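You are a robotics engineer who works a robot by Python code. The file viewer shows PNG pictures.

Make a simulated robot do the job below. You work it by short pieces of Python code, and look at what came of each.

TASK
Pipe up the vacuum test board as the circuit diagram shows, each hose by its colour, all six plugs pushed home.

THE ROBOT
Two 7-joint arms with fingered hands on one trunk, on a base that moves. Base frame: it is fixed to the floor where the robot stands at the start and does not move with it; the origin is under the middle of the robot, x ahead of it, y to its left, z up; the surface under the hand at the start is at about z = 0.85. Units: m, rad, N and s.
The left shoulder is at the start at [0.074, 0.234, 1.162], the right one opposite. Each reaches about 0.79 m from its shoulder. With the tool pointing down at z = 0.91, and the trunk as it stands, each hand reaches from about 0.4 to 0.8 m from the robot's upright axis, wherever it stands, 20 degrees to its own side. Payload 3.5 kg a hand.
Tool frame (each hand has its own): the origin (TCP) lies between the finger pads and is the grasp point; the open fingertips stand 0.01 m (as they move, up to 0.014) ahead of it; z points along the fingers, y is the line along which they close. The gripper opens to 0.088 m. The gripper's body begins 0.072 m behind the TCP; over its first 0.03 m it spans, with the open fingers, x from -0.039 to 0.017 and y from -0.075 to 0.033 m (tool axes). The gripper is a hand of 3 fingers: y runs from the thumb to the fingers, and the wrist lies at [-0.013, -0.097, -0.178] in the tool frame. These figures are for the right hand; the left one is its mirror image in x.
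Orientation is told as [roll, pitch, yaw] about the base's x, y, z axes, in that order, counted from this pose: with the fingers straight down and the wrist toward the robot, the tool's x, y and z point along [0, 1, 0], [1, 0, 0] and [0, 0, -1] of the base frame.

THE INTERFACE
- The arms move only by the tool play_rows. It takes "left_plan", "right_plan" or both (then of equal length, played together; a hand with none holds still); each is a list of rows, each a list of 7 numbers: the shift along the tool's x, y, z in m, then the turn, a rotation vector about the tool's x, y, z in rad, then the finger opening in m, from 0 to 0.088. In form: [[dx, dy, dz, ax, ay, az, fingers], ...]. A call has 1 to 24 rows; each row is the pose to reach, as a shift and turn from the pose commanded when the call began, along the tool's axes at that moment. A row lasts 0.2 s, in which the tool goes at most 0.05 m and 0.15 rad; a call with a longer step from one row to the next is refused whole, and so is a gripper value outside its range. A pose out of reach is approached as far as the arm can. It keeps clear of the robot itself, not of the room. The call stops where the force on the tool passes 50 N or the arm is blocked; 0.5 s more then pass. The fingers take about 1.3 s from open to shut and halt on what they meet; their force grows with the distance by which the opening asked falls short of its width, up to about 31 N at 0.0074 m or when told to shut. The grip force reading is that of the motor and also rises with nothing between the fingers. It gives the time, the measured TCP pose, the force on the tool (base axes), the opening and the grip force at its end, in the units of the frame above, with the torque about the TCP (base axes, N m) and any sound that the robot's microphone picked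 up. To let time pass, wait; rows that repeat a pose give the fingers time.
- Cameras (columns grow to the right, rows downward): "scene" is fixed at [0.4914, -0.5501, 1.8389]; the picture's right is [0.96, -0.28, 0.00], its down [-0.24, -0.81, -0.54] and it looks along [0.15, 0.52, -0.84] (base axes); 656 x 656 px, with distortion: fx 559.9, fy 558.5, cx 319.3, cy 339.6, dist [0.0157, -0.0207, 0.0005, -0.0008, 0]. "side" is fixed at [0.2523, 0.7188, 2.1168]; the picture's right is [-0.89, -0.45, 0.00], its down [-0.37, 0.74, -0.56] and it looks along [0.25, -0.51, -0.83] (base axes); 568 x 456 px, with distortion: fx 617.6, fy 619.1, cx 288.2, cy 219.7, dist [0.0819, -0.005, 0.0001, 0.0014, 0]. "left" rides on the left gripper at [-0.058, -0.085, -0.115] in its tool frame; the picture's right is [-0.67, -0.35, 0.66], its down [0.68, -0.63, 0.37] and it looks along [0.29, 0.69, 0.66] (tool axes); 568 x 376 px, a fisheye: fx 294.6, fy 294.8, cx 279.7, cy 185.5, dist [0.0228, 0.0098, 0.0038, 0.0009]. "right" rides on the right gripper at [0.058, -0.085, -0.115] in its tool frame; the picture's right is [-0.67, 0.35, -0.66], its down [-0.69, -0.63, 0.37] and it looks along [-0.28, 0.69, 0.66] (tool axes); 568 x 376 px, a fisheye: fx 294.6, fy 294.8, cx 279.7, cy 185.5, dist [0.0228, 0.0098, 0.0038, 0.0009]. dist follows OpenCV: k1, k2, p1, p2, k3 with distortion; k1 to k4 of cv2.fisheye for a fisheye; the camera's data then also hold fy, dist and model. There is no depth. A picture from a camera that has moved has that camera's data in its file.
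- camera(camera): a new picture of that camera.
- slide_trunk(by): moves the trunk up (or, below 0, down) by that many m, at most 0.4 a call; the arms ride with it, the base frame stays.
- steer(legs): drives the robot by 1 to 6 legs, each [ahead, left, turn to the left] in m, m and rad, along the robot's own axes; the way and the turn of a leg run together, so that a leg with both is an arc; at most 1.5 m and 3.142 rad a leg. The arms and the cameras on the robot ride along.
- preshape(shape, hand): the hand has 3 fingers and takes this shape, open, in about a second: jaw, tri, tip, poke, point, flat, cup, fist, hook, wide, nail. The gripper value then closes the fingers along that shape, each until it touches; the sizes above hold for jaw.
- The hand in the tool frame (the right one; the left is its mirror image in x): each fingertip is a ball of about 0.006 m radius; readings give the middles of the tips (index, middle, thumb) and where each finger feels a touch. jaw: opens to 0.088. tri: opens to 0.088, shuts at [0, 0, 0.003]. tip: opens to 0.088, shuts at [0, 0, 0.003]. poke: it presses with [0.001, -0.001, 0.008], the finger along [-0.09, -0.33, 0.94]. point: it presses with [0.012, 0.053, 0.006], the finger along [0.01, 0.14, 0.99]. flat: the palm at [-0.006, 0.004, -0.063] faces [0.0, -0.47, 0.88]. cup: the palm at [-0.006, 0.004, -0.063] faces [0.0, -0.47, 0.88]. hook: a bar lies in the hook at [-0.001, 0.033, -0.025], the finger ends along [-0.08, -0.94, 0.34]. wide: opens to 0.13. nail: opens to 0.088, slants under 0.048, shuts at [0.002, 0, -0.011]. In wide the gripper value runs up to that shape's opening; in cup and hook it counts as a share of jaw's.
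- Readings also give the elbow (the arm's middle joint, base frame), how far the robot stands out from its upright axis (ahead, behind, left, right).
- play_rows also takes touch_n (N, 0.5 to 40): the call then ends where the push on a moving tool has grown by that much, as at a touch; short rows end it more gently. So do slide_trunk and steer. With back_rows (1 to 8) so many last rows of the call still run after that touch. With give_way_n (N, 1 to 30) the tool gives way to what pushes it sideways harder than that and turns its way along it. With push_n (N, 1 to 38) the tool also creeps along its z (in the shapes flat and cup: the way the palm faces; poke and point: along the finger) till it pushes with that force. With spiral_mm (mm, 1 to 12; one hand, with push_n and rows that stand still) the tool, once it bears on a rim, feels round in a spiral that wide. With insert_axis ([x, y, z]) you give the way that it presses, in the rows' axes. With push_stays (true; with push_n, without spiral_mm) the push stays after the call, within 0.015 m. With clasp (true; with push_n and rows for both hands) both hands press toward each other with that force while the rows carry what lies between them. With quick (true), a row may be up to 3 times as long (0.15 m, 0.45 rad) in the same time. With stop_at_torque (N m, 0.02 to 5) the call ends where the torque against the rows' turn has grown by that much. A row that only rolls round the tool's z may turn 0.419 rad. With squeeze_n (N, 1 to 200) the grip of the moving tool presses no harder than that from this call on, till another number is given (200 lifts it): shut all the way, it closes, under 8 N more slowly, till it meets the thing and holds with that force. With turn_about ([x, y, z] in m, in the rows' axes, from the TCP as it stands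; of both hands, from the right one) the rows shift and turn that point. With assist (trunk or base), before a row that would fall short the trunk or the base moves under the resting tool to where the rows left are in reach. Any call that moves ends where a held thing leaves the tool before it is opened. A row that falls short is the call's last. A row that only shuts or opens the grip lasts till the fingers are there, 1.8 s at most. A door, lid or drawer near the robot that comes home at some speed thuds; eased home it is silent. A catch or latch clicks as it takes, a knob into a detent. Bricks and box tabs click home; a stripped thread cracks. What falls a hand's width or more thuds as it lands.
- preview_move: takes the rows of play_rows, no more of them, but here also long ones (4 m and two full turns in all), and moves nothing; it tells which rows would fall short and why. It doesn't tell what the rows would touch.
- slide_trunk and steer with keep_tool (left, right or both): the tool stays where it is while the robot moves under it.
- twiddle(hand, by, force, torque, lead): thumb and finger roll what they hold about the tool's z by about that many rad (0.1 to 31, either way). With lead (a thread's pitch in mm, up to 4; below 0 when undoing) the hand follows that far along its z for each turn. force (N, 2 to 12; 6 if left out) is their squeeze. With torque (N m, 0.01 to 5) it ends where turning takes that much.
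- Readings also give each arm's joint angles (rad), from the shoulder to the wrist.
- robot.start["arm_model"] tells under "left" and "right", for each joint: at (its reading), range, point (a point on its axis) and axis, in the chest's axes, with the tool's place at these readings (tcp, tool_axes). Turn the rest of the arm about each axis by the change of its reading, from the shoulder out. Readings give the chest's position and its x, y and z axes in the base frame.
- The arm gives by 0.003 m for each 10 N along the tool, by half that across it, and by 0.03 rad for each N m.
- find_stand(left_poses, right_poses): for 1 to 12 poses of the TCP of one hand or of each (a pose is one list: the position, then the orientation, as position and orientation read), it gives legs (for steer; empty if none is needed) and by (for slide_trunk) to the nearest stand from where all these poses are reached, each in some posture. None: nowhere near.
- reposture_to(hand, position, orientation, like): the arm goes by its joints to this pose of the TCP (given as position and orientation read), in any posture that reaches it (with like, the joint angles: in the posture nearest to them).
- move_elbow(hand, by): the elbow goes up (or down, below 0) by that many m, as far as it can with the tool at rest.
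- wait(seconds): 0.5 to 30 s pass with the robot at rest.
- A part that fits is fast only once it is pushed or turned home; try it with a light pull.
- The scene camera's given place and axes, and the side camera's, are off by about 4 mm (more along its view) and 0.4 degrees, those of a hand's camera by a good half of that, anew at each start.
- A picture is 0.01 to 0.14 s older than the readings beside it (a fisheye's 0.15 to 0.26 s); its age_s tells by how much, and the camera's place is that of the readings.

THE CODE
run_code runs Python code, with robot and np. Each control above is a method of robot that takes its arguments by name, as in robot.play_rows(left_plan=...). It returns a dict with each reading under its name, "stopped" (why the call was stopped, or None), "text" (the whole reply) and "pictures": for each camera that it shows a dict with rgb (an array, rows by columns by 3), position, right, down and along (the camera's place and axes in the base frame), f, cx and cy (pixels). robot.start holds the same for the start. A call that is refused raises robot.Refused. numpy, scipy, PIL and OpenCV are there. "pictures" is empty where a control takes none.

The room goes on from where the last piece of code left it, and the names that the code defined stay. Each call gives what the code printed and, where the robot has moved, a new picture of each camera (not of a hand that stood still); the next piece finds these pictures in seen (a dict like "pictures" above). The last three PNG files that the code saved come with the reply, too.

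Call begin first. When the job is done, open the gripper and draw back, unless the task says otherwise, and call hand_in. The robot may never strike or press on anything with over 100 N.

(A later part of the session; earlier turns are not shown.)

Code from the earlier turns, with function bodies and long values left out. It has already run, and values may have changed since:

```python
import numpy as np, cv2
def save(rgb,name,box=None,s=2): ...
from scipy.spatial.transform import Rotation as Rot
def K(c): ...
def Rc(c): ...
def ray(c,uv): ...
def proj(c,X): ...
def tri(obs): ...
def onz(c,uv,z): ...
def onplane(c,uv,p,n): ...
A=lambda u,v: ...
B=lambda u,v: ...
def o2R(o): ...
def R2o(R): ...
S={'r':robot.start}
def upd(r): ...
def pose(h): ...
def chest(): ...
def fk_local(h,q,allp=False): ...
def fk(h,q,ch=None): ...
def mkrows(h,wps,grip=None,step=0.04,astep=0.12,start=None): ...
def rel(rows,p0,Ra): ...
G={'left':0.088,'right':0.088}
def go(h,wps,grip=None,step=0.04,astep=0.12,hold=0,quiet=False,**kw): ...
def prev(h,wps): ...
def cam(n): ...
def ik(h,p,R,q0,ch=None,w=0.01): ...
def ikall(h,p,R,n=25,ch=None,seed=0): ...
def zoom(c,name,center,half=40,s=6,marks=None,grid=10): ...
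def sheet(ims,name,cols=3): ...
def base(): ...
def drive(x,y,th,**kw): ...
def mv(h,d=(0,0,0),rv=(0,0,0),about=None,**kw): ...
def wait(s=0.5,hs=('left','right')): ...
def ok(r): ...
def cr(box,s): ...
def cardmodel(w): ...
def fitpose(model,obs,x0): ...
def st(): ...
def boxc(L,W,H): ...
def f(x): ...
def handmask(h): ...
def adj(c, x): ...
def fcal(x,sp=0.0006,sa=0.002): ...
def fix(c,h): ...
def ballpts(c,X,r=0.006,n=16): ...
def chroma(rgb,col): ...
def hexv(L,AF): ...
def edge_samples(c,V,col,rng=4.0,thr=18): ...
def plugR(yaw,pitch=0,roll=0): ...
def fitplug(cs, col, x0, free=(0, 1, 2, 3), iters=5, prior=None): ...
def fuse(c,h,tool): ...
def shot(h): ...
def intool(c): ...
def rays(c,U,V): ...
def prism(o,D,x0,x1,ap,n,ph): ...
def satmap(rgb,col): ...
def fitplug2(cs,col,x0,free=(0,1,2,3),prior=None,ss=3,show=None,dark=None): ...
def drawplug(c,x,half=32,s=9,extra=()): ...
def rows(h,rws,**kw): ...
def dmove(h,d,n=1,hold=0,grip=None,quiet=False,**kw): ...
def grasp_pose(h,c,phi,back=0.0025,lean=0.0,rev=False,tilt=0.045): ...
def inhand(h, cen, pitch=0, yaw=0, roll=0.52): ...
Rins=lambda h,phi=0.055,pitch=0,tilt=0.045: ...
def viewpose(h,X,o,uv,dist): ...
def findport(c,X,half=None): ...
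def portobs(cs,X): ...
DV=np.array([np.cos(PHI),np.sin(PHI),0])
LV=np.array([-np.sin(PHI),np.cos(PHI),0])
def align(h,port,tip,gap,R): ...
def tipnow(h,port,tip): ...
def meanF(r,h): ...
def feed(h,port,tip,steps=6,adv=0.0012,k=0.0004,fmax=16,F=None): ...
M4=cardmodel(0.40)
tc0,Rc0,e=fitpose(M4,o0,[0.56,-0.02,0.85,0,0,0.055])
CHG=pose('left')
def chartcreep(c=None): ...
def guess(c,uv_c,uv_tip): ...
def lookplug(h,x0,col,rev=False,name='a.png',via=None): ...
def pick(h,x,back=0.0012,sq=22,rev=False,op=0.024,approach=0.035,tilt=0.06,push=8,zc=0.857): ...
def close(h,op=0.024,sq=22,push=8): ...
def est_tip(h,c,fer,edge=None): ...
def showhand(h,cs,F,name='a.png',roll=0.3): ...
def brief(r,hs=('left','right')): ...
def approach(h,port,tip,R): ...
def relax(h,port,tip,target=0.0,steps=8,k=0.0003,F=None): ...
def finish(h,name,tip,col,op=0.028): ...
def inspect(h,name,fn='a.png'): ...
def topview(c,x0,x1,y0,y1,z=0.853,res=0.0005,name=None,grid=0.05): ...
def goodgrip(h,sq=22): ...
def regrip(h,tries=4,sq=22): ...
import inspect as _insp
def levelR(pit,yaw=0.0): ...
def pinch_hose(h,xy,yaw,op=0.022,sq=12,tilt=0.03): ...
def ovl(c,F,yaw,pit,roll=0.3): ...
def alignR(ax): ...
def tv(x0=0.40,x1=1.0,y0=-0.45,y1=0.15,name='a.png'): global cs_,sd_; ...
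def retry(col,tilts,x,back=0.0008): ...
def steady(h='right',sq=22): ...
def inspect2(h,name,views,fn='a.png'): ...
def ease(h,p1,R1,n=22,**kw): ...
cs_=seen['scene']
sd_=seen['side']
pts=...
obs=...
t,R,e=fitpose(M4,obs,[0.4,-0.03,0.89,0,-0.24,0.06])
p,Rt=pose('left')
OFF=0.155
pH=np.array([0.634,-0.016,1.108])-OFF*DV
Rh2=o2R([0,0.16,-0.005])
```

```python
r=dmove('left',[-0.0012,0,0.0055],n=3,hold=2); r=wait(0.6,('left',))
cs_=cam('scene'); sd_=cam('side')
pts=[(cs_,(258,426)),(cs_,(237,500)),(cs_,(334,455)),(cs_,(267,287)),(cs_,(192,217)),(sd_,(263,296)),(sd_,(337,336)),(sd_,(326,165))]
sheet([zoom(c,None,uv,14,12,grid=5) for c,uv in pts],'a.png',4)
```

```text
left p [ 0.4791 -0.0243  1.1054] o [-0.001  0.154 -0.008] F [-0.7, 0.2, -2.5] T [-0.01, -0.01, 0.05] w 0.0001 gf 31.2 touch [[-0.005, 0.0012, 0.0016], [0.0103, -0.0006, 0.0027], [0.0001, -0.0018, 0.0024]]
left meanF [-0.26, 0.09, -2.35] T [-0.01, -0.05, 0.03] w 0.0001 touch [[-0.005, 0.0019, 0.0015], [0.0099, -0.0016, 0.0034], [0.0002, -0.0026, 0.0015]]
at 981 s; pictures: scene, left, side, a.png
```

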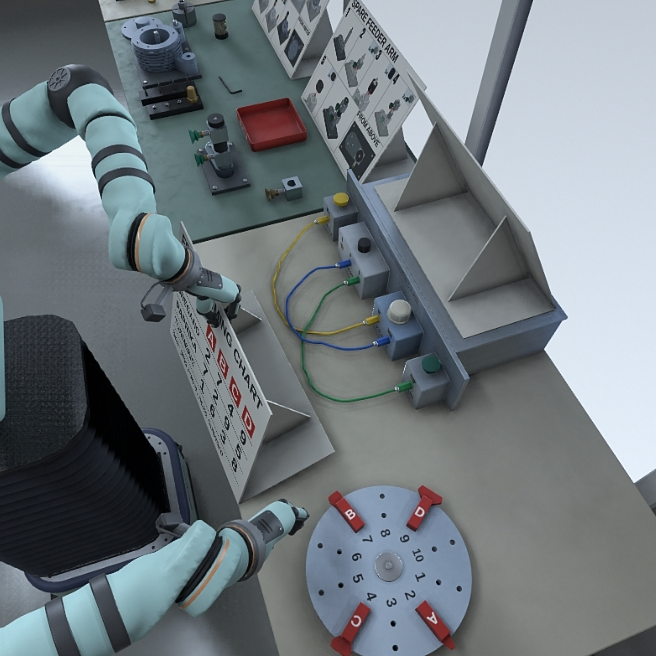

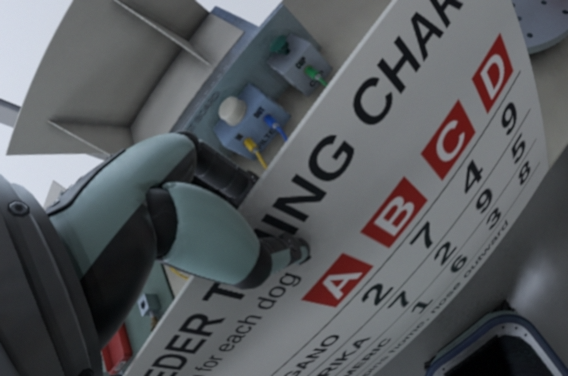

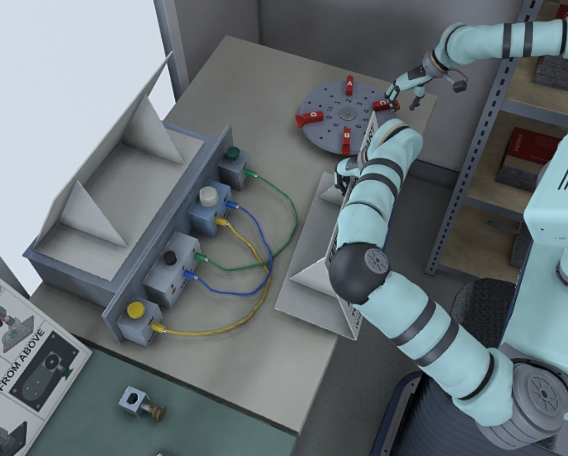

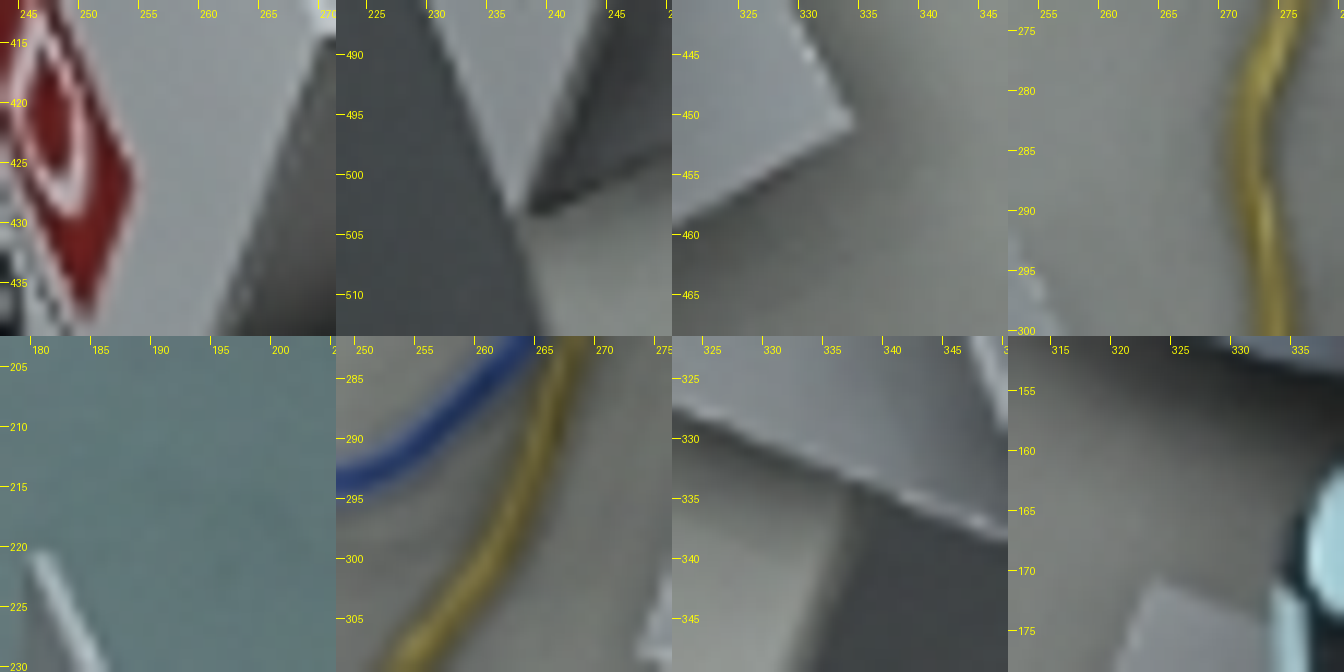

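```python
pts=[(cs_,(272,413)),(cs_,(252,289)),(sd_,(274,308)),(sd_,(357,341))]
sheet([zoom(c,None,uv,14,12,grid=5) for c,uv in pts],'a.png',4)
obs=[(cs_,'TR',(272,413)),(cs_,'BR',(237.5,503)),(cs_,'FR',(334.5,451)),(cs_,'TL',(181,220.5)),(sd_,'FL',(273.7,308)),(sd_,'FR',(324,171)),(sd_,'BL',(357,341))]
t,R,e=fitpose(M4,obs,[0.4,-0.03,0.85,0,-0.24,0.06]); print(t,Rot.from_matrix(R).as_euler('xyz'),e)
for k in M4: print(k,R@np.array(M4[k])+t)
p,Rt=pose('left'); print('pinch in chart',R.T@(p-t))
for uv in ((169,251),(200,372),(260,588)): print('edge',onz(cs_,uv,0.85))
```

```text
[ 0.4002 -0.0364  0.8506] [-0.0045 -0.2126  0.1659] 1.2760649552038708
TR [ 0.5233 -0.2174  1.1373]
TL [0.4577 0.1772 1.1355]
BR [ 0.4326 -0.2338  0.8535]
BL [0.3669 0.1608 0.8517]
FR [ 0.6177 -0.2028  0.894 ]
FL [0.552  0.1918 0.8922]
pinch in chart [ 0.1319 -0.0021  0.2321]
edge [0.4043 0.3885 0.85  ]
edge [0.4172 0.0481 0.85  ]
edge [ 0.4413 -0.3793  0.85  ]
at 981 s; pictures: a.png
```

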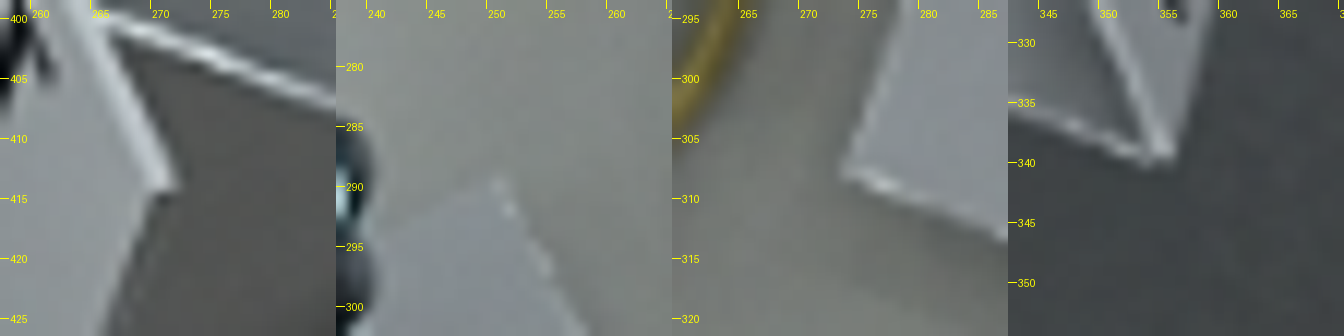

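```python
p0,R0=pose('left'); wps=[]
for i in range(1,11):
    s=i/10; xx=p0[0]+(0.538-p0[0])*s; dx=xx-0.404
    wps.append(([xx,p0[1]+0.001*s,0.8505+np.sqrt(0.2672**2-dx**2)],o2R([0,0.154+(0.41-0.154)*s,-0.008+0.09*s])))
print(np.array([w[0] for w in wps]))
r=go('left',wps,step=0.004,astep=0.02,touch_n=6); r=wait(0.6,('left',)); chartcreep()
```

```text
[[ 0.4851 -0.0242  1.1051]
 [ 0.491  -0.0241  1.1032]
 [ 0.4968 -0.024   1.1011]
 [ 0.5027 -0.0239  1.0988]
 [ 0.5086 -0.0238  1.0964]
 [ 0.5145 -0.0237  1.0938]
 [ 0.5204 -0.0236  1.091 ]
 [ 0.5262 -0.0235  1.0881]
 [ 0.5321 -0.0234  1.085 ]
 [ 0.538  -0.0233  1.0817]]
left p [ 0.541  -0.0212  1.0923] o [-0.018  0.407  0.069] F [0.7, -0.4, -2.4] T [0.01, -0.01, -0.02] w 0.0001 gf 30.8 touch [[-0.0045, 0.0001, 0.0027], [0.0084, -0.0009, 0.0026], [0.0001, -0.0022, 0.0018]]
left meanF [0.12, 0.21, -1.97] T [-0.01, -0.05, 0.0] w 0.0001 touch [[-0.0049, 0.0005, 0.0036], [0.0077, -0.0013, 0.0033], [-0.0002, -0.0024, 0.0017]]
chart shift px [(5, -6), (-2, -10), (-8, -16), (-14, -20), (-7, -2)] [[-0.0047, 0.0042, 0.0033], [0.0095, 0.0022, 0.0029], [-0.0011, -0.0061, 0.0025]] [0.5407, -0.021, 1.0921]
at 986 s; pictures: scene, left, side
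```

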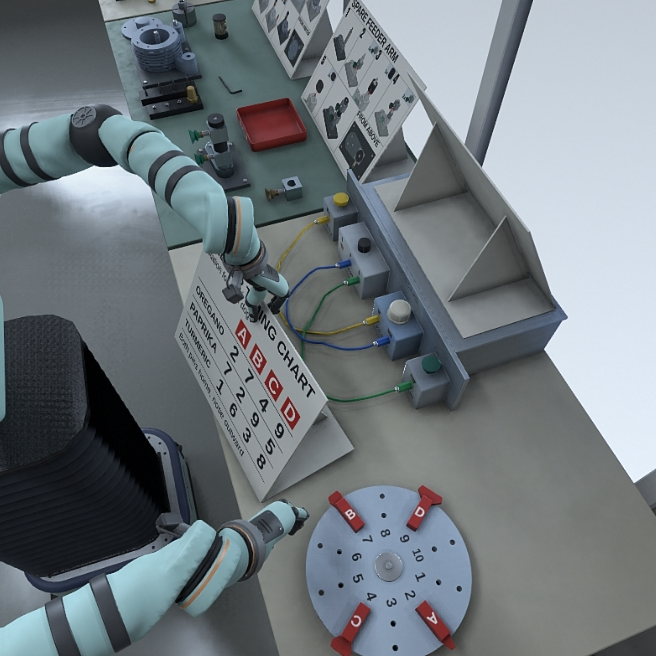

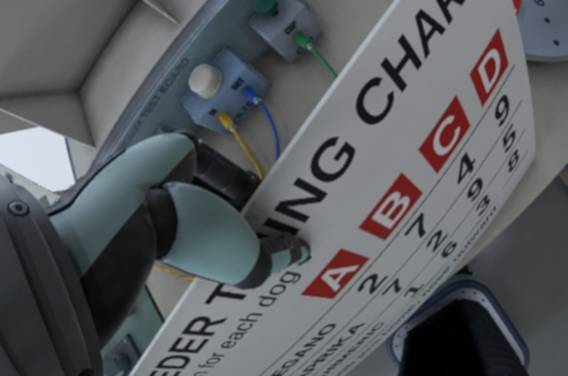

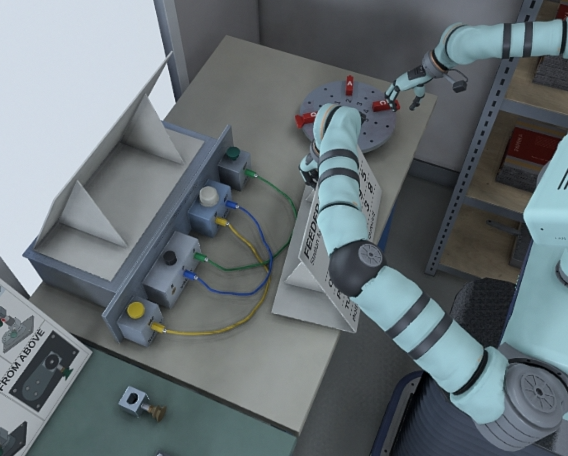

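```python
cs_=seen['scene']; sd_=seen['side']
pts=[(cs_,(328,400)),(cs_,(261,502)),(cs_,(354,448)),(cs_,(175,340)),(sd_,(273,312)),(sd_,(356,333)),(sd_,(299,254)),(sd_,(382,195))]
sheet([zoom(c,None,uv,14,12,grid=5) for c,uv in pts],'a.png',4)
obs=[(cs_,'TR',(328,400)),(cs_,'BR',(261,502)),(cs_,'FR',(354,448)),(cs_,'BL',(175,340)),(sd_,'FL',(273,312)),(sd_,'BL',(356,333)),(sd_,'TL',(299,254))]
t,R,e=fitpose(M4,obs,[0.4,-0.03,0.85,0,-0.1,0.2]); print(t,Rot.from_matrix(R).as_euler('xyz'),e)
for k in M4: print(k,R@np.array(M4[k])+t)
p,Rt=pose('left'); print('pinch in chart',R.T@(p-t)); st()
```

```text
[ 0.4256 -0.0519  0.8488] [ 0.0025 -0.0677  0.2545] 1.5268264036128625
TR [ 0.6039 -0.2128  1.1179]
TL [0.5031 0.1743 1.1188]
BR [ 0.4758 -0.2455  0.8503]
BL [0.375  0.1416 0.8513]
FR [ 0.6612 -0.1973  0.8633]
FL [0.5604 0.1898 0.8643]
pinch in chart [0.1354 0.0015 0.2347]
base [0.0327 0.0741 0.029 ] chest [0.0395, 0.0697, 1.176] out [0.568, 0.241, 0.302, 0.592] rightmost y -0.518
  left [ 0.5407 -0.021   1.0921] [-0.014  0.416  0.073] elb [0.3706, 0.2435, 1.2861] q [2.011, 0.281, -1.429, 1.033, 2.267, -1.791, 1.777]
  right [ 0.4878 -0.3516  1.0498] [ 0.002 -0.005  0.432] elb [0.122, -0.4486, 1.2844] q [0.939, 1.969, -0.963, 1.906, 2.257, -0.829, -0.037]
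at 986 s; pictures: a.png
```

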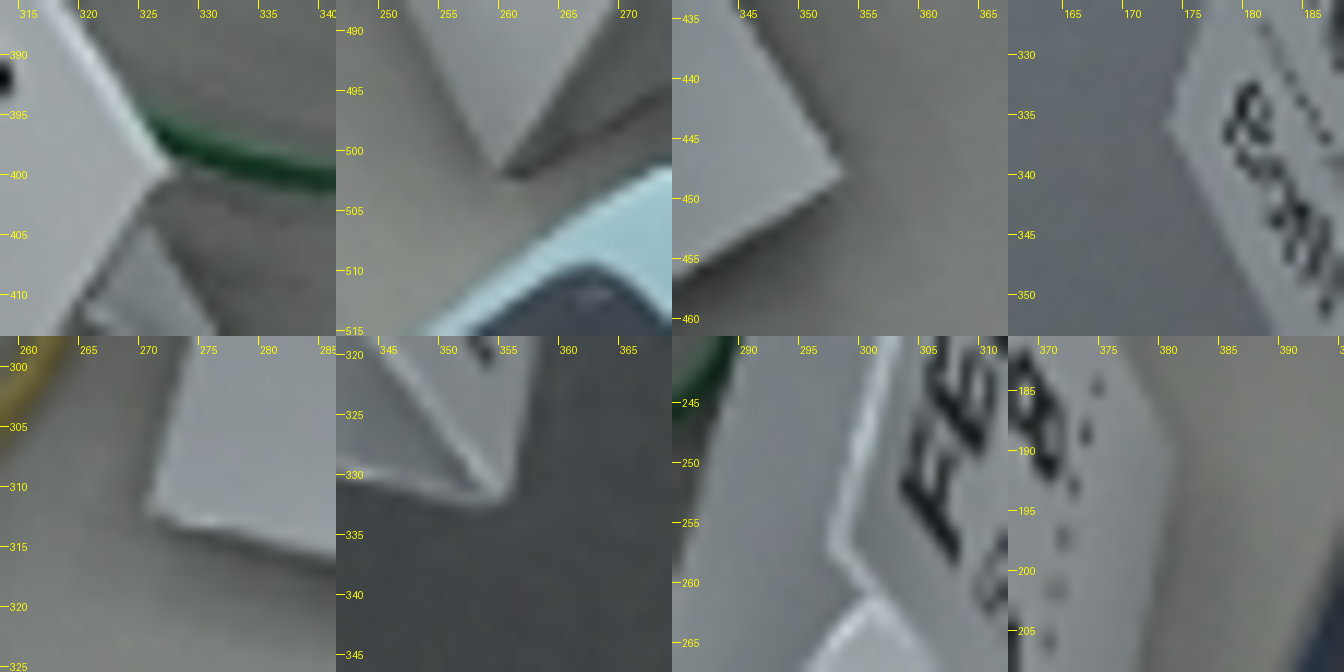

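```python
p,R=pose('left'); d=R.T@np.array([-0.02,0.003,0.0005]); rv=R.T@np.array([0,0,-0.11])
r=rows('left',[list(d*s)+list(rv*s)+[0] for s in np.linspace(0.1,1,10)],touch_n=6); brief(r,('left',)); r=wait(0.6,('left',))
r=dmove('left',[0.017,0.003,-0.0125],n=16,touch_n=4); r=wait(0.6,('left',))
cs_=cam('scene'); sd_=cam('side'); save(cs_['rgb'],'a.png',(150,220,450,520),3); save(sd_['rgb'],'b.png',(150,130,420,400),3)
```

```text
left p [ 0.5218 -0.0194  1.0902] o [ 0.     0.416 -0.029] F [0.1, -0.2, -2.0] T [-0.01, -0.02, 0.02] w 0.0001 gf 30.9 touch [[-0.006, 0.0011, 0.0015], [0.008, -0.0007, 0.0035], [-0.0013, -0.0031, 0.0013]]
left meanF [0.21, -0.14, -2.18] T [0.04, -0.04, 0.04] w 0.0001 touch [[-0.0059, 0.0008, 0.0026], [0.0074, -0.0012, 0.0038], [-0.0012, -0.0034, 0.0026]]
left p [ 0.5368 -0.0178  1.0827] o [ 0.001  0.42  -0.029] F [1.2, 0.4, 1.4] T [-0.01, 0.0, 0.01] w 0.0001 gf 30.9 touch [[-0.0064, 0.0007, 0.003], [0.0096, -0.0008, 0.0034], [-0.001, -0.0031, 0.002]]
STOPPED: stopped in row 15 (left hand): the force on the tool changed by as much as was asked; the commanded pose now l
left meanF [0.96, -0.75, 1.54] T [-0.03, 0.0, 0.03] w 0.0001 touch [[-0.0062, 0.0004, 0.0013], [0.0088, -0.0014, 0.0028], [-0.0008, -0.0027, 0.0021]]
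at 993 s; pictures: scene, left, side, a.png, b.png
```

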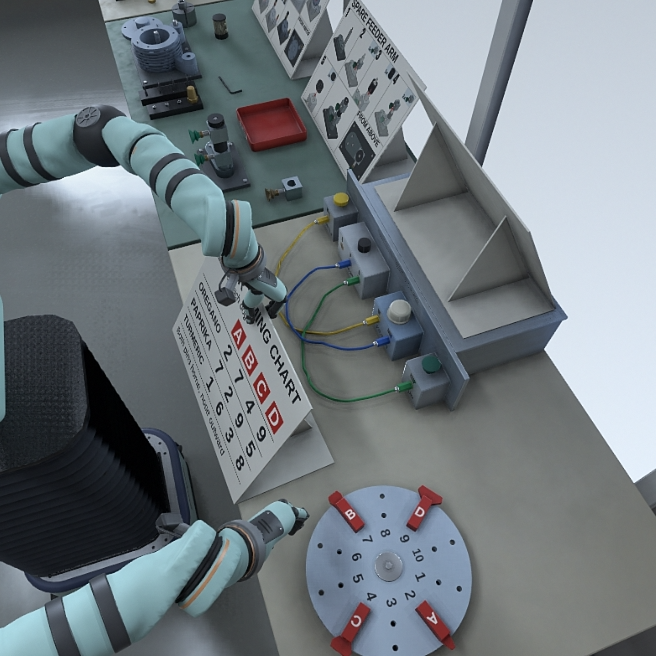

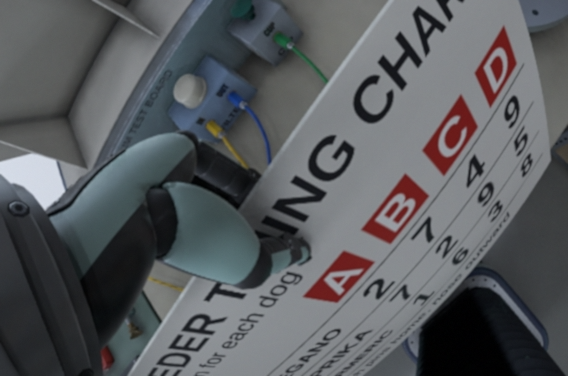

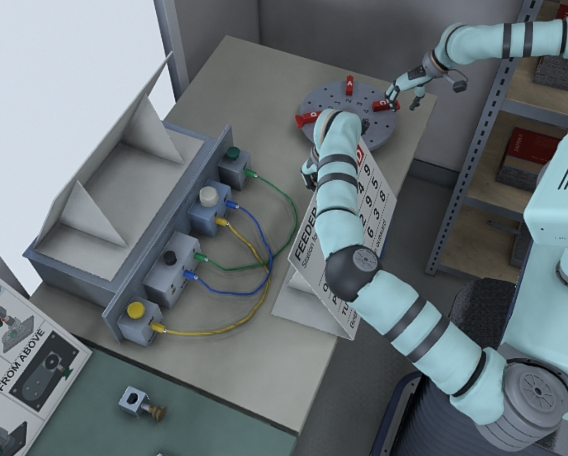

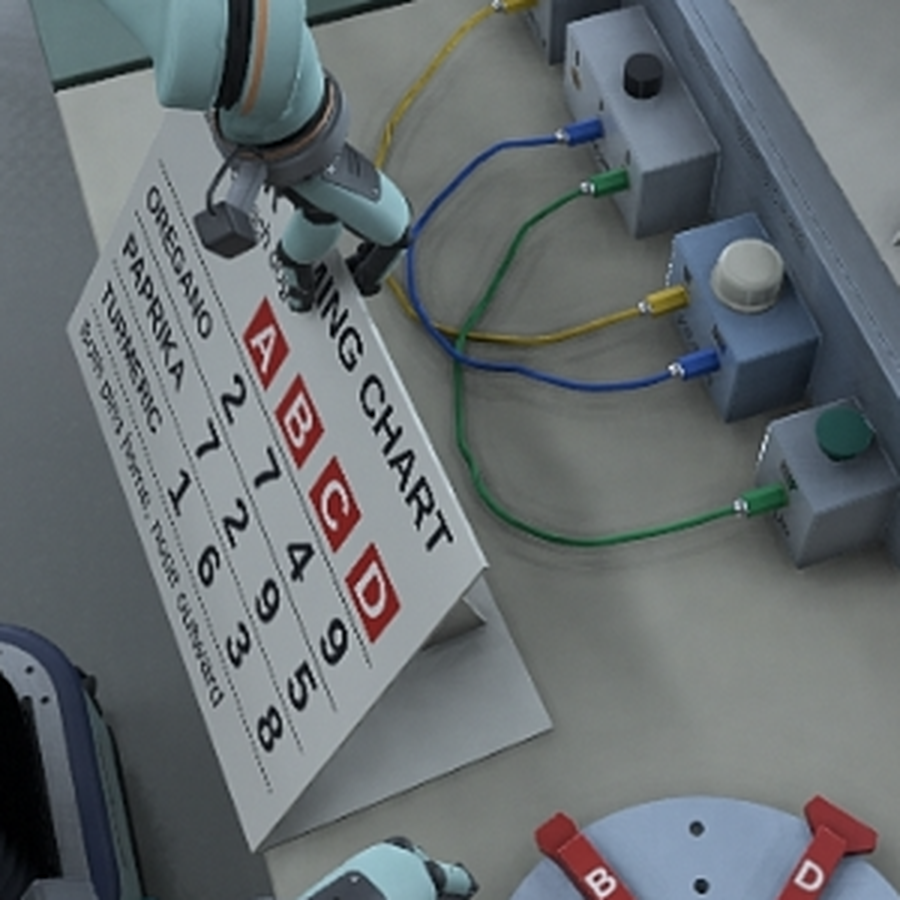

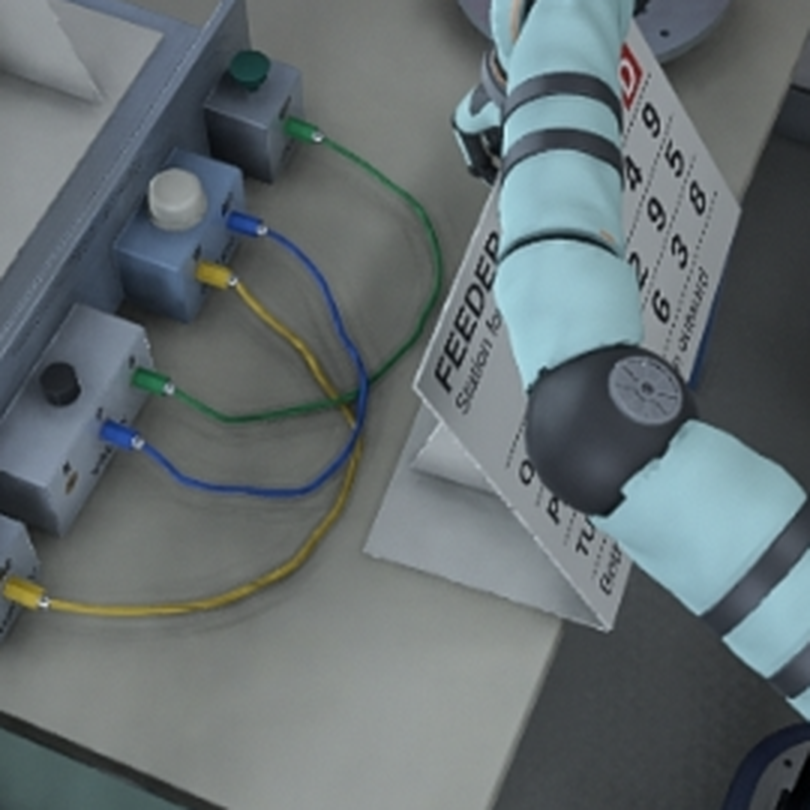

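```python
r=rows('left',[[0,0,0,0,0,0,0.012]]*3+[[0,0,0,0,0,0,0.04]]*4); brief(r,('left',))
r=ok(rows('left',[[0,0,-0.008*i,0,0,0,0.04] for i in range(1,11)],touch_n=4)); brief(r,('left',))
r=ok(go('left',[([0.54,0.02,1.21],o2R([0,0.2,0])),([0.42,0.30,1.20],o2R([0,0,0]))],step=0.03,hold=1)); st()
cs_=cam('scene'); sd_=cam('side')
pts=[(cs_,(312,410)),(cs_,(235,504)),(cs_,(334,463)),(cs_,(172,330)),(cs_,(215,232)),(sd_,(271,314)),(sd_,(353,340)),(sd_,(288,259)),(sd_,(397,201))]
sheet([zoom(c,None,uv,14,10,grid=5) for c,uv in pts],'a.png',5)
```

```text
left p [ 0.5366 -0.0175  1.0831] o [-0.001  0.416 -0.03 ] F [0.5, 0.1, -0.1] T [0.0, 0.0, 0.02] w 0.0398 gf 0.0 touch None
left p [ 0.5688 -0.0183  1.1547] o [-0.001  0.416 -0.028] F [0.5, -0.2, -0.1] T [0.02, 0.0, 0.02] w 0.0398 gf 0.1 touch None
left p [0.4103 0.3002 1.1757] o [ 0.002 -0.002  0.002] F [-0.6, 0.6, 0.4] T [0.01, -0.01, 0.0] w 0.0398 gf 0.3 touch None
base [0.0327 0.074  0.029 ] chest [0.0379, 0.0707, 1.1761] out [0.498, 0.241, 0.556, 0.59] rightmost y -0.516
  left [0.4103 0.3002 1.1757] [ 0.002 -0.002  0.002] elb [0.1802, 0.5687, 1.3166] q [1.995, 1.635, -1.265, 2.384, 2.11, -1.681, 1.724]
  right [ 0.4881 -0.3513  1.0497] [ 0.001 -0.002  0.431] elb [0.1239, -0.4468, 1.2813] q [0.939, 1.963, -0.963, 1.897, 2.258, -0.833, -0.042]
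at 1004 s; pictures: scene, left, side, a.png
```

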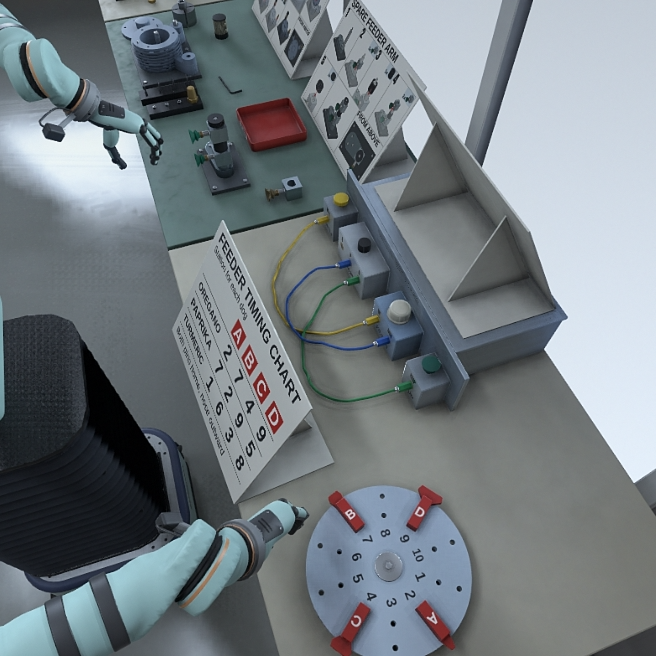

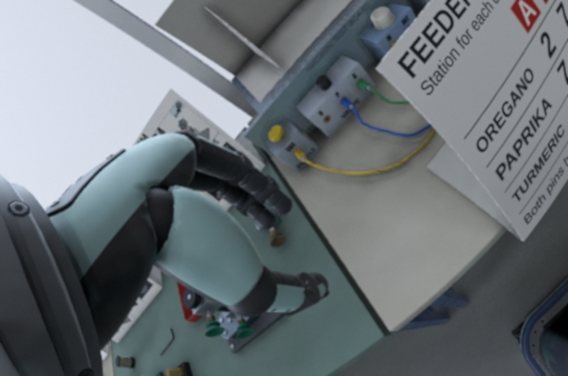

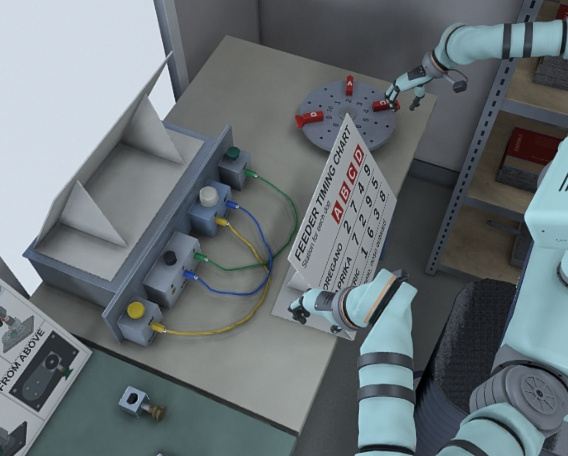

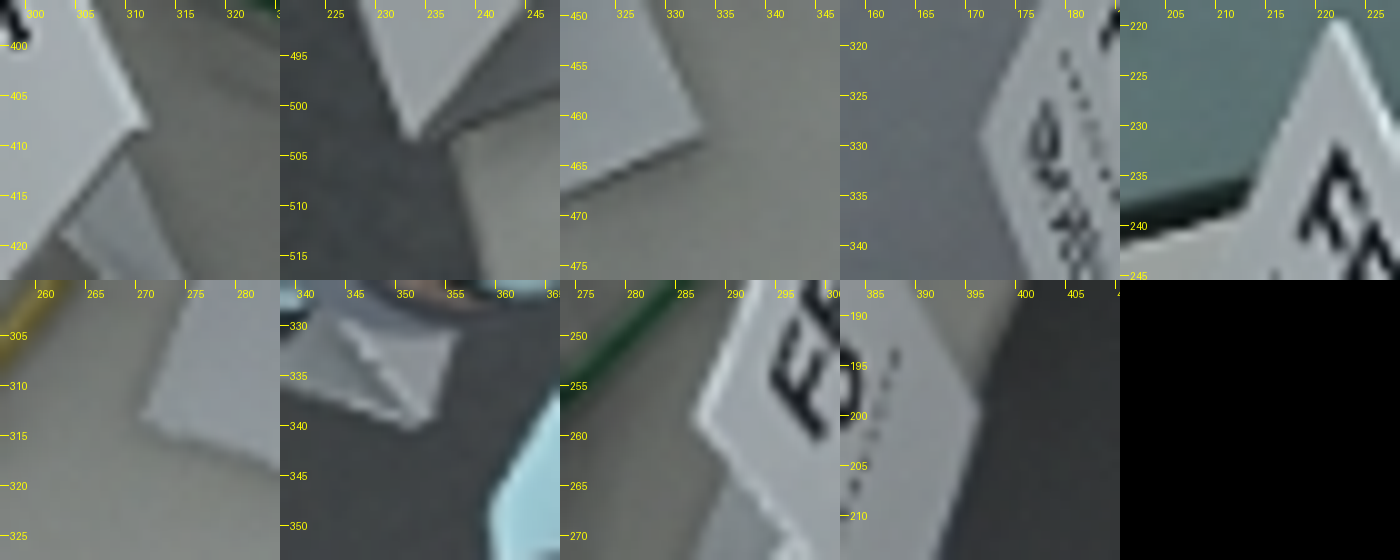

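```python
obs=[(cs_,'TR',(311.5,408)),(cs_,'BR',(233.5,503.3)),(cs_,'FR',(333.5,462)),(cs_,'BL',(171.8,329)),(cs_,'TL',(222.3,219.6)),(sd_,'FL',(270.6,313)),(sd_,'BL',(352.3,339.7)),(sd_,'TL',(287.2,258.3)),(sd_,'BR',(396,199.5))]
t,R,e=fitpose(M4,obs,[0.4,-0.03,0.85,0,0,0.1]); print(t,Rot.from_matrix(R).as_euler('xyz'),e)
for k in M4: print(k,R@np.array(M4[k])+t)
print('home',tc0,'offset DV,LV',(t-tc0)@DV,(t-tc0)@LV)
for h,y in (('right',-0.14),('right',-0.03),('left',0.09)):
  for xx in (0.36,0.52):
    for pit in (0,-0.4):
      s=ikall(h,[xx,y,0.872],o2R([0,pit,0.0 if h=='left' else 0.2]),n=10); print(h,y,xx,pit,[(round(m,2),np.round(q,2).tolist(),np.round(e,2).tolist()) for m,q,e in s[:2]])
```

```text
[ 0.401 -0.034  0.852] [0.0032 0.0107 0.1319] 1.1482463537824557
TR [ 0.5789 -0.213   1.1098]
TL [0.5263 0.1836 1.111 ]
BR [ 0.4273 -0.2322  0.8534]
BL [0.3747 0.1643 0.8546]
FR [ 0.6177 -0.207   0.8513]
FL [0.5651 0.1895 0.8526]
home [ 0.5569 -0.0213  0.8504] offset DV,LV -0.15636118569408822 -0.0036341644538495227
right -0.14 0.36 0 []
right -0.14 0.36 -0.4 []
right -0.14 0.52 0 [(np.float64(0.57), [0.61, 0.84, -0.52, 1.94, 1.24, -1.73, 1.17], [0.25, -0.36, 1.0]), (np.float64(0.35), [1.28, 1.21, -1.48, 1.96, -2.51, 1.09, -2.31], [0.31, -0.39, 1.17])]
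right -0.14 0.52 -0.4 [(np.float64(0.4), [0.21, 0.39, -0.12, 2.11, 0.7, -1.47, 0.64], [0.15, -0.28, 0.9]), (np.float64(0.39), [0.31, 0.8, -0.42, 2.12, 0.68, -1.3, 1.04], [0.18, -0.37, 0.96])]
right -0.03 0.36 0 [(np.float64(0.11), [-0.0, -0.25, -0.35, 2.4, 0.54, -2.35, 0.79], [0.07, -0.08, 0.88]), (np.float64(0.1), [0.18, 0.16, -0.5, 2.41, 2.11, 2.52, 2.55], [0.13, -0.2, 0.88])]
right -0.03 0.36 -0.4 []
right -0.03 0.52 0 [(np.float64(0.56), [0.56, 0.15, -0.27, 1.86, 0.91, -2.17, 1.08], [0.25, -0.18, 0.91]), (np.float64(0.5), [1.82, 0.82, -2.07, 1.89, 1.18, -0.88, 1.89], [0.38, -0.26, 1.25])]
right -0.03 0.52 -0.4 [(np.float64(0.45), [0.28, 0.09, -0.29, 2.06, 0.4, -1.57, 0.7], [0.16, -0.18, 0.88]), (np.float64(0.43), [0.68, 0.75, -0.88, 2.08, 0.59, -1.52, 1.53], [0.27, -0.33, 0.99])]
left 0.09 0.36 0 [(np.float64(0.3), [0.85, 0.4, -1.11, 2.21, 1.4, -2.54, 2.47], [0.3, 0.38, 0.97]), (np.float64(0.18), [1.85, 0.45, -1.94, 2.21, -2.68, 1.48, -1.24], [0.39, 0.31, 1.24])]
left 0.09 0.36 -0.4 [(np.float64(0.25), [-0.07, -0.08, -0.88, 2.26, -0.21, -1.74, 1.07], [0.03, 0.26, 0.88]), (np.float64(0.25), [-0.02, -0.04, -0.89, 2.27, -0.16, -1.8, 1.14], [0.05, 0.28, 0.87])]
left 0.09 0.52 0 [(np.float64(0.62), [1.82, 0.5, -1.94, 1.68, 1.4, -1.09, 2.09], [0.39, 0.33, 1.23]), (np.float64(0.47), [1.76, 0.52, -1.88, 1.68, -2.39, 1.16, -1.7], [0.39, 0.34, 1.22])]
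left 0.09 0.52 -0.4 [(np.float64(0.42), [1.65, 0.5, -1.88, 1.87, 0.94, -1.57, 2.58], [0.39, 0.34, 1.18]), (np.float64(0.23), [0.37, -0.18, -0.47, 1.84, 0.0, -1.6, 0.95], [0.17, 0.24, 0.89])]
at 1004 s; pictures: none, as the robot has not moved
```

```python
r=drive(-0.005,0.075,0.03,touch_n=12)
R0_=o2R([0,0,0.05])
prev('left',[([0.41,0.12,1.08],R0_),([0.385,-0.015,0.96],R0_),([0.37,-0.017,0.877],R0_),([0.45,-0.012,0.877],R0_),([0.54,-0.007,0.877],R0_)])
r=ok(go('left',[([0.41,0.12,1.08],R0_)],step=0.025,grip=0.0,hold=1)); st()
```

```text
base [-0.0049, 0.0722, 0.023] None chest [0.0007, 0.0721, 1.1753]
every row is in reach
left fingertips at the last pose, as now bent (base frame): [[0.612, -0.008, 0.903], [0.612, 0.006, 0.903], [0.559, -0.006, 0.904]]
left p [0.4248 0.1209 1.0858] o [-0.007  0.     0.043] F [-0.5, -0.7, 0.3] T [0.0, -0.01, 0.03] w 0.0 gf 31.2 touch None
base [-0.0047  0.0722  0.023 ] chest [0.0007, 0.0716, 1.1753] out [0.497, 0.254, 0.392, 0.591] rightmost y -0.519
  left [0.4248 0.1209 1.0858] [-0.007  0.     0.043] elb [0.3076, 0.4132, 1.317] q [1.988, 0.874, -1.466, 2.15, 1.801, -1.733, 2.307]
  right [ 0.4507 -0.3501  1.049 ] [ 0.002 -0.003  0.435] elb [0.0851, -0.4448, 1.284] q [0.939, 1.967, -0.963, 1.902, 2.258, -0.831, -0.04]
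at 1009 s; pictures: scene, right, left, side
```

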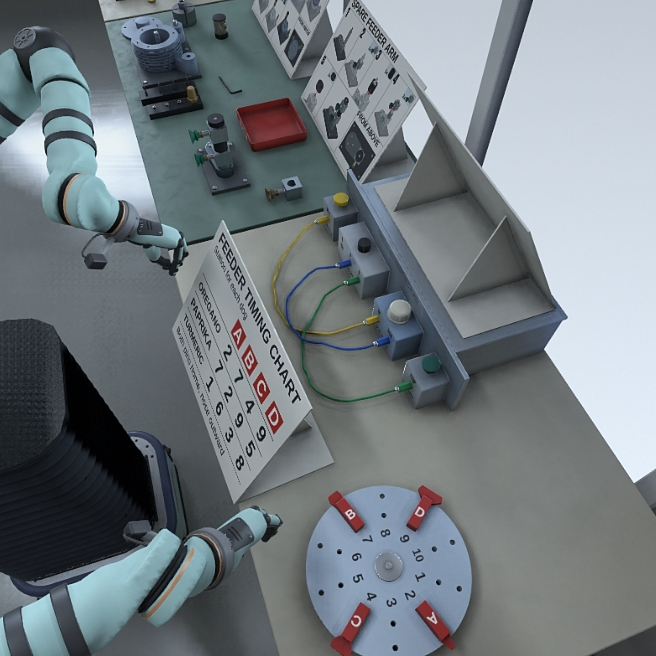

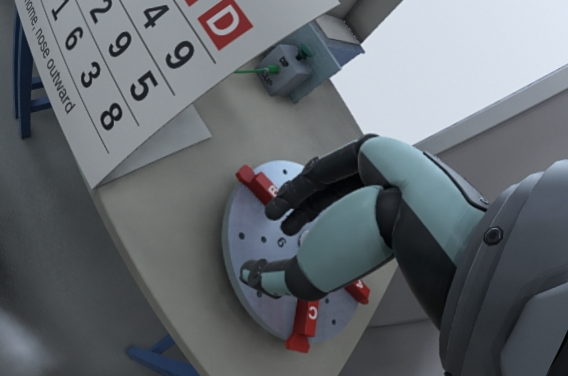

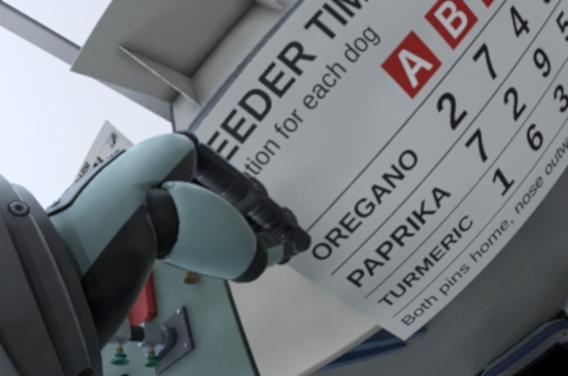

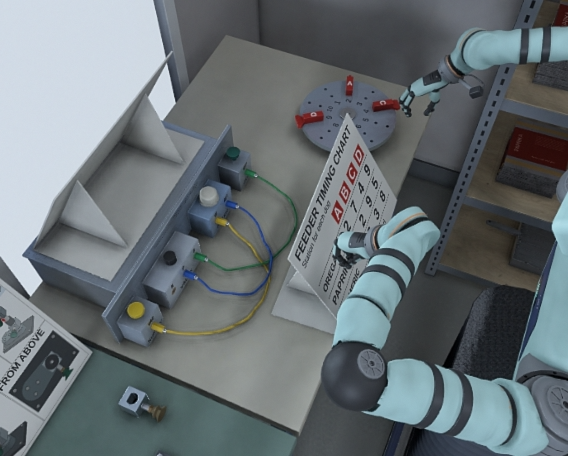

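```python
def cmdoff(h):
    r=robot.preview_move(**{h+'_plan':[[0,0,0,0,0,0,G[h]]]}); txt=r['text']
    tp=np.array(eval(txt[txt.index('[['):txt.index(']]')+2])); p,R=pose(h); m=np.array(S['r'][h+'_fingertips'])@R.T+p
    print(txt); return (tp-m).mean(0)
print(cmdoff('left'))
```

```text
every row is in reach
left fingertips at the last pose, as now bent (base frame): [[0.422, 0.116, 1.085], [0.425, 0.13, 1.084], [0.426, 0.123, 1.086]]
[0.0006 0.0005 0.    ]
at 1009 s; pictures: scene, side
```

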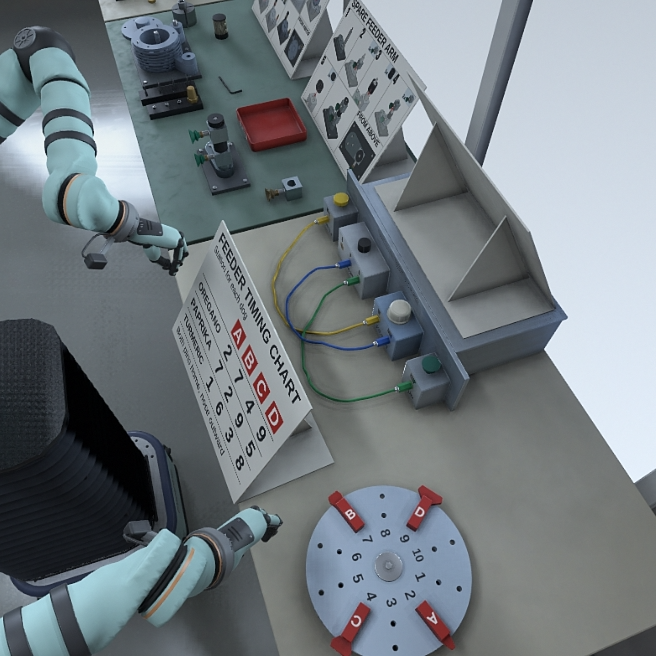

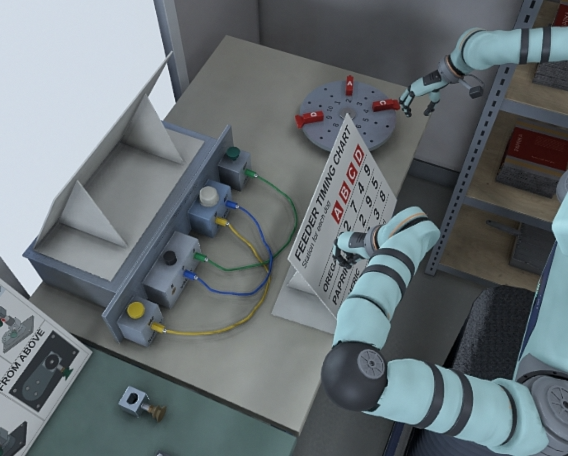

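```python
W=[([0.40,0.03,1.01],R0_),([0.378,-0.017,0.94],R0_),([0.365,-0.017,0.877],R0_)]
prev('left',W+[([0.45,-0.012,0.877],R0_),([0.54,-0.007,0.877],R0_)])
r=ok(go('left',W[:2],step=0.018,grip=0.003,hold=1)); st(); print(cmdoff('left'))
r=ok(go('left',W[2:],step=0.01,hold=1,touch_n=4)); st(); print(cmdoff('left'))
```

```text
every row is in reach
left fingertips at the last pose, as now bent (base frame): [[0.571, -0.009, 0.896], [0.573, 0.006, 0.895], [0.574, -0.001, 0.897]]
left p [ 0.4037 -0.0174  0.9335] o [0.002 0.003 0.054] F [0.0, -0.6, -0.5] T [0.01, 0.0, 0.01] w 0.0036 gf 0.1 touch None
base [-0.0047  0.0722  0.023 ] chest [0.0025, 0.0703, 1.1742] out [0.497, 0.254, 0.302, 0.592] rightmost y -0.52
  left [ 0.4037 -0.0174  0.9335] [0.002 0.003 0.054] elb [0.3503, 0.2549, 1.2251] q [1.852, 0.264, -1.651, 1.803, 1.546, -1.721, 2.608]
  right [ 0.451  -0.3506  1.0488] [ 0.002 -0.003  0.433] elb [0.0873, -0.4466, 1.2814] q [0.941, 1.972, -0.96, 1.906, 2.26, -0.834, -0.037]
every row is in reach
left fingertips at the last pose, as now bent (base frame): [[0.411, -0.021, 0.931], [0.41, -0.007, 0.931], [0.396, -0.017, 0.932]]
[0.0006 0.0011 0.0006]
left p [ 0.3744 -0.0172  0.8718] o [-0.004 -0.005  0.055] F [0.0, 0.7, -0.8] T [0.01, -0.02, 0.0] w 0.0036 gf 0.0 touch None
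base [-0.0047  0.0722  0.023 ] chest [0.0022, 0.0706, 1.1742] out [0.497, 0.254, 0.306, 0.592] rightmost y -0.52
  left [ 0.3744 -0.0172  0.8718] [-0.004 -0.005  0.055] elb [0.3474, 0.2368, 1.187] q [1.761, 0.164, -1.761, 1.808, 1.422, -1.726, 2.752]
  right [ 0.4508 -0.3503  1.0489] [ 0.002 -0.003  0.435] elb [0.0873, -0.4466, 1.2814] q [0.941, 1.97, -0.96, 1.904, 2.26, -0.834, -0.037]
every row is in reach
left fingertips at the last pose, as now bent (base frame): [[0.382, -0.021, 0.87], [0.381, -0.007, 0.869], [0.367, -0.016, 0.87]]
[0.0009 0.0012 0.0006]
at 1015 s; pictures: scene, left, side
```

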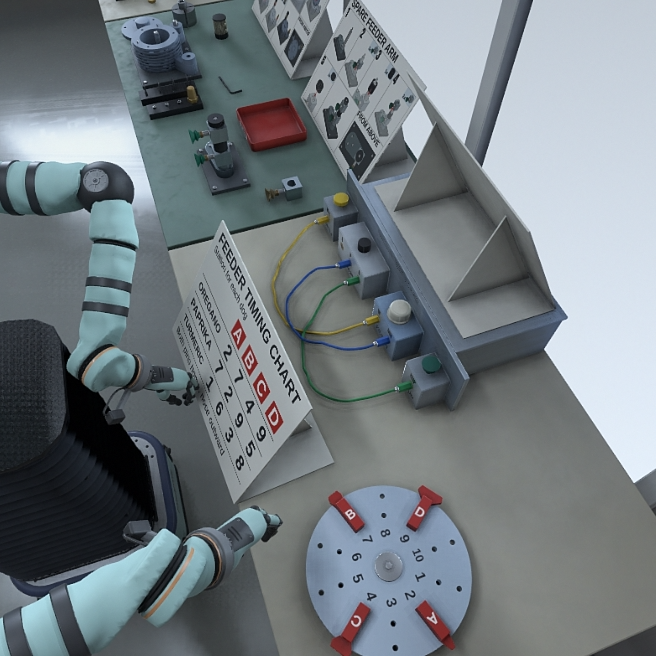

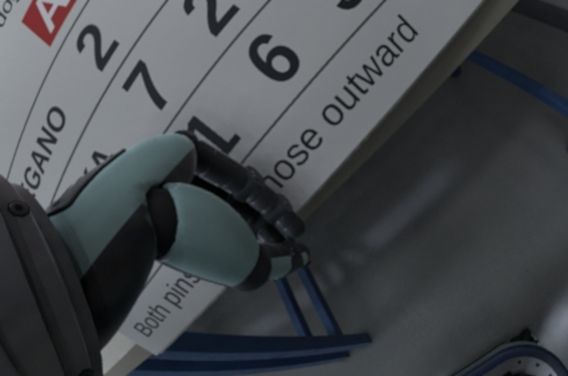

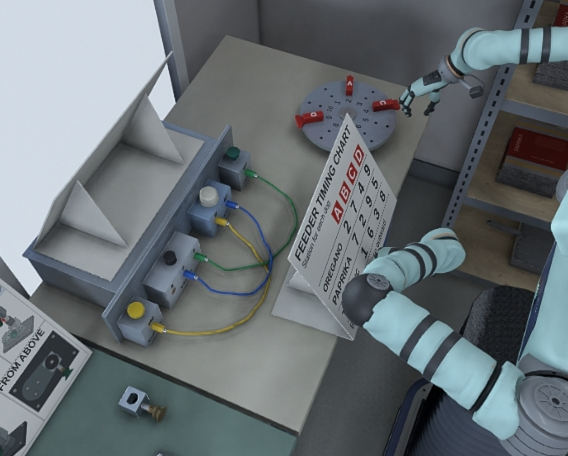

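```python
def views():
    global cs_,sd_
    cs_=cam('scene'); sd_=cam('side'); save(cs_['rgb'],'a.png',(150,190,480,520),3); save(sd_['rgb'],'b.png',(110,90,420,370),3)
r=dmove('left',DV*0.065+[0,0,0.003],n=16,touch_n=7); st(); views()
```

```text
left p [ 0.4378 -0.0116  0.8861] o [-0.004 -0.005  0.055] F [-0.5, 0.0, -0.7] T [0.04, -0.03, -0.01] w 0.0039 gf 0.0 touch [None, [0.01, 0.0374, -0.0225], None]
base [-0.0047  0.0722  0.023 ] chest [0.0022, 0.0707, 1.1742] out [0.497, 0.254, 0.303, 0.592] rightmost y -0.52
  left [ 0.4378 -0.0116  0.8861] [-0.004 -0.005  0.055] elb [0.3518, 0.2595, 1.1878] q [1.737, 0.234, -1.71, 1.663, 1.384, -1.611, 2.499]
  right [ 0.4508 -0.3502  1.049 ] [ 0.002 -0.003  0.435] elb [0.0873, -0.4466, 1.2814] q [0.941, 1.97, -0.96, 1.904, 2.26, -0.834, -0.037]
at 1018 s; pictures: scene, left, side, a.png, b.png
```

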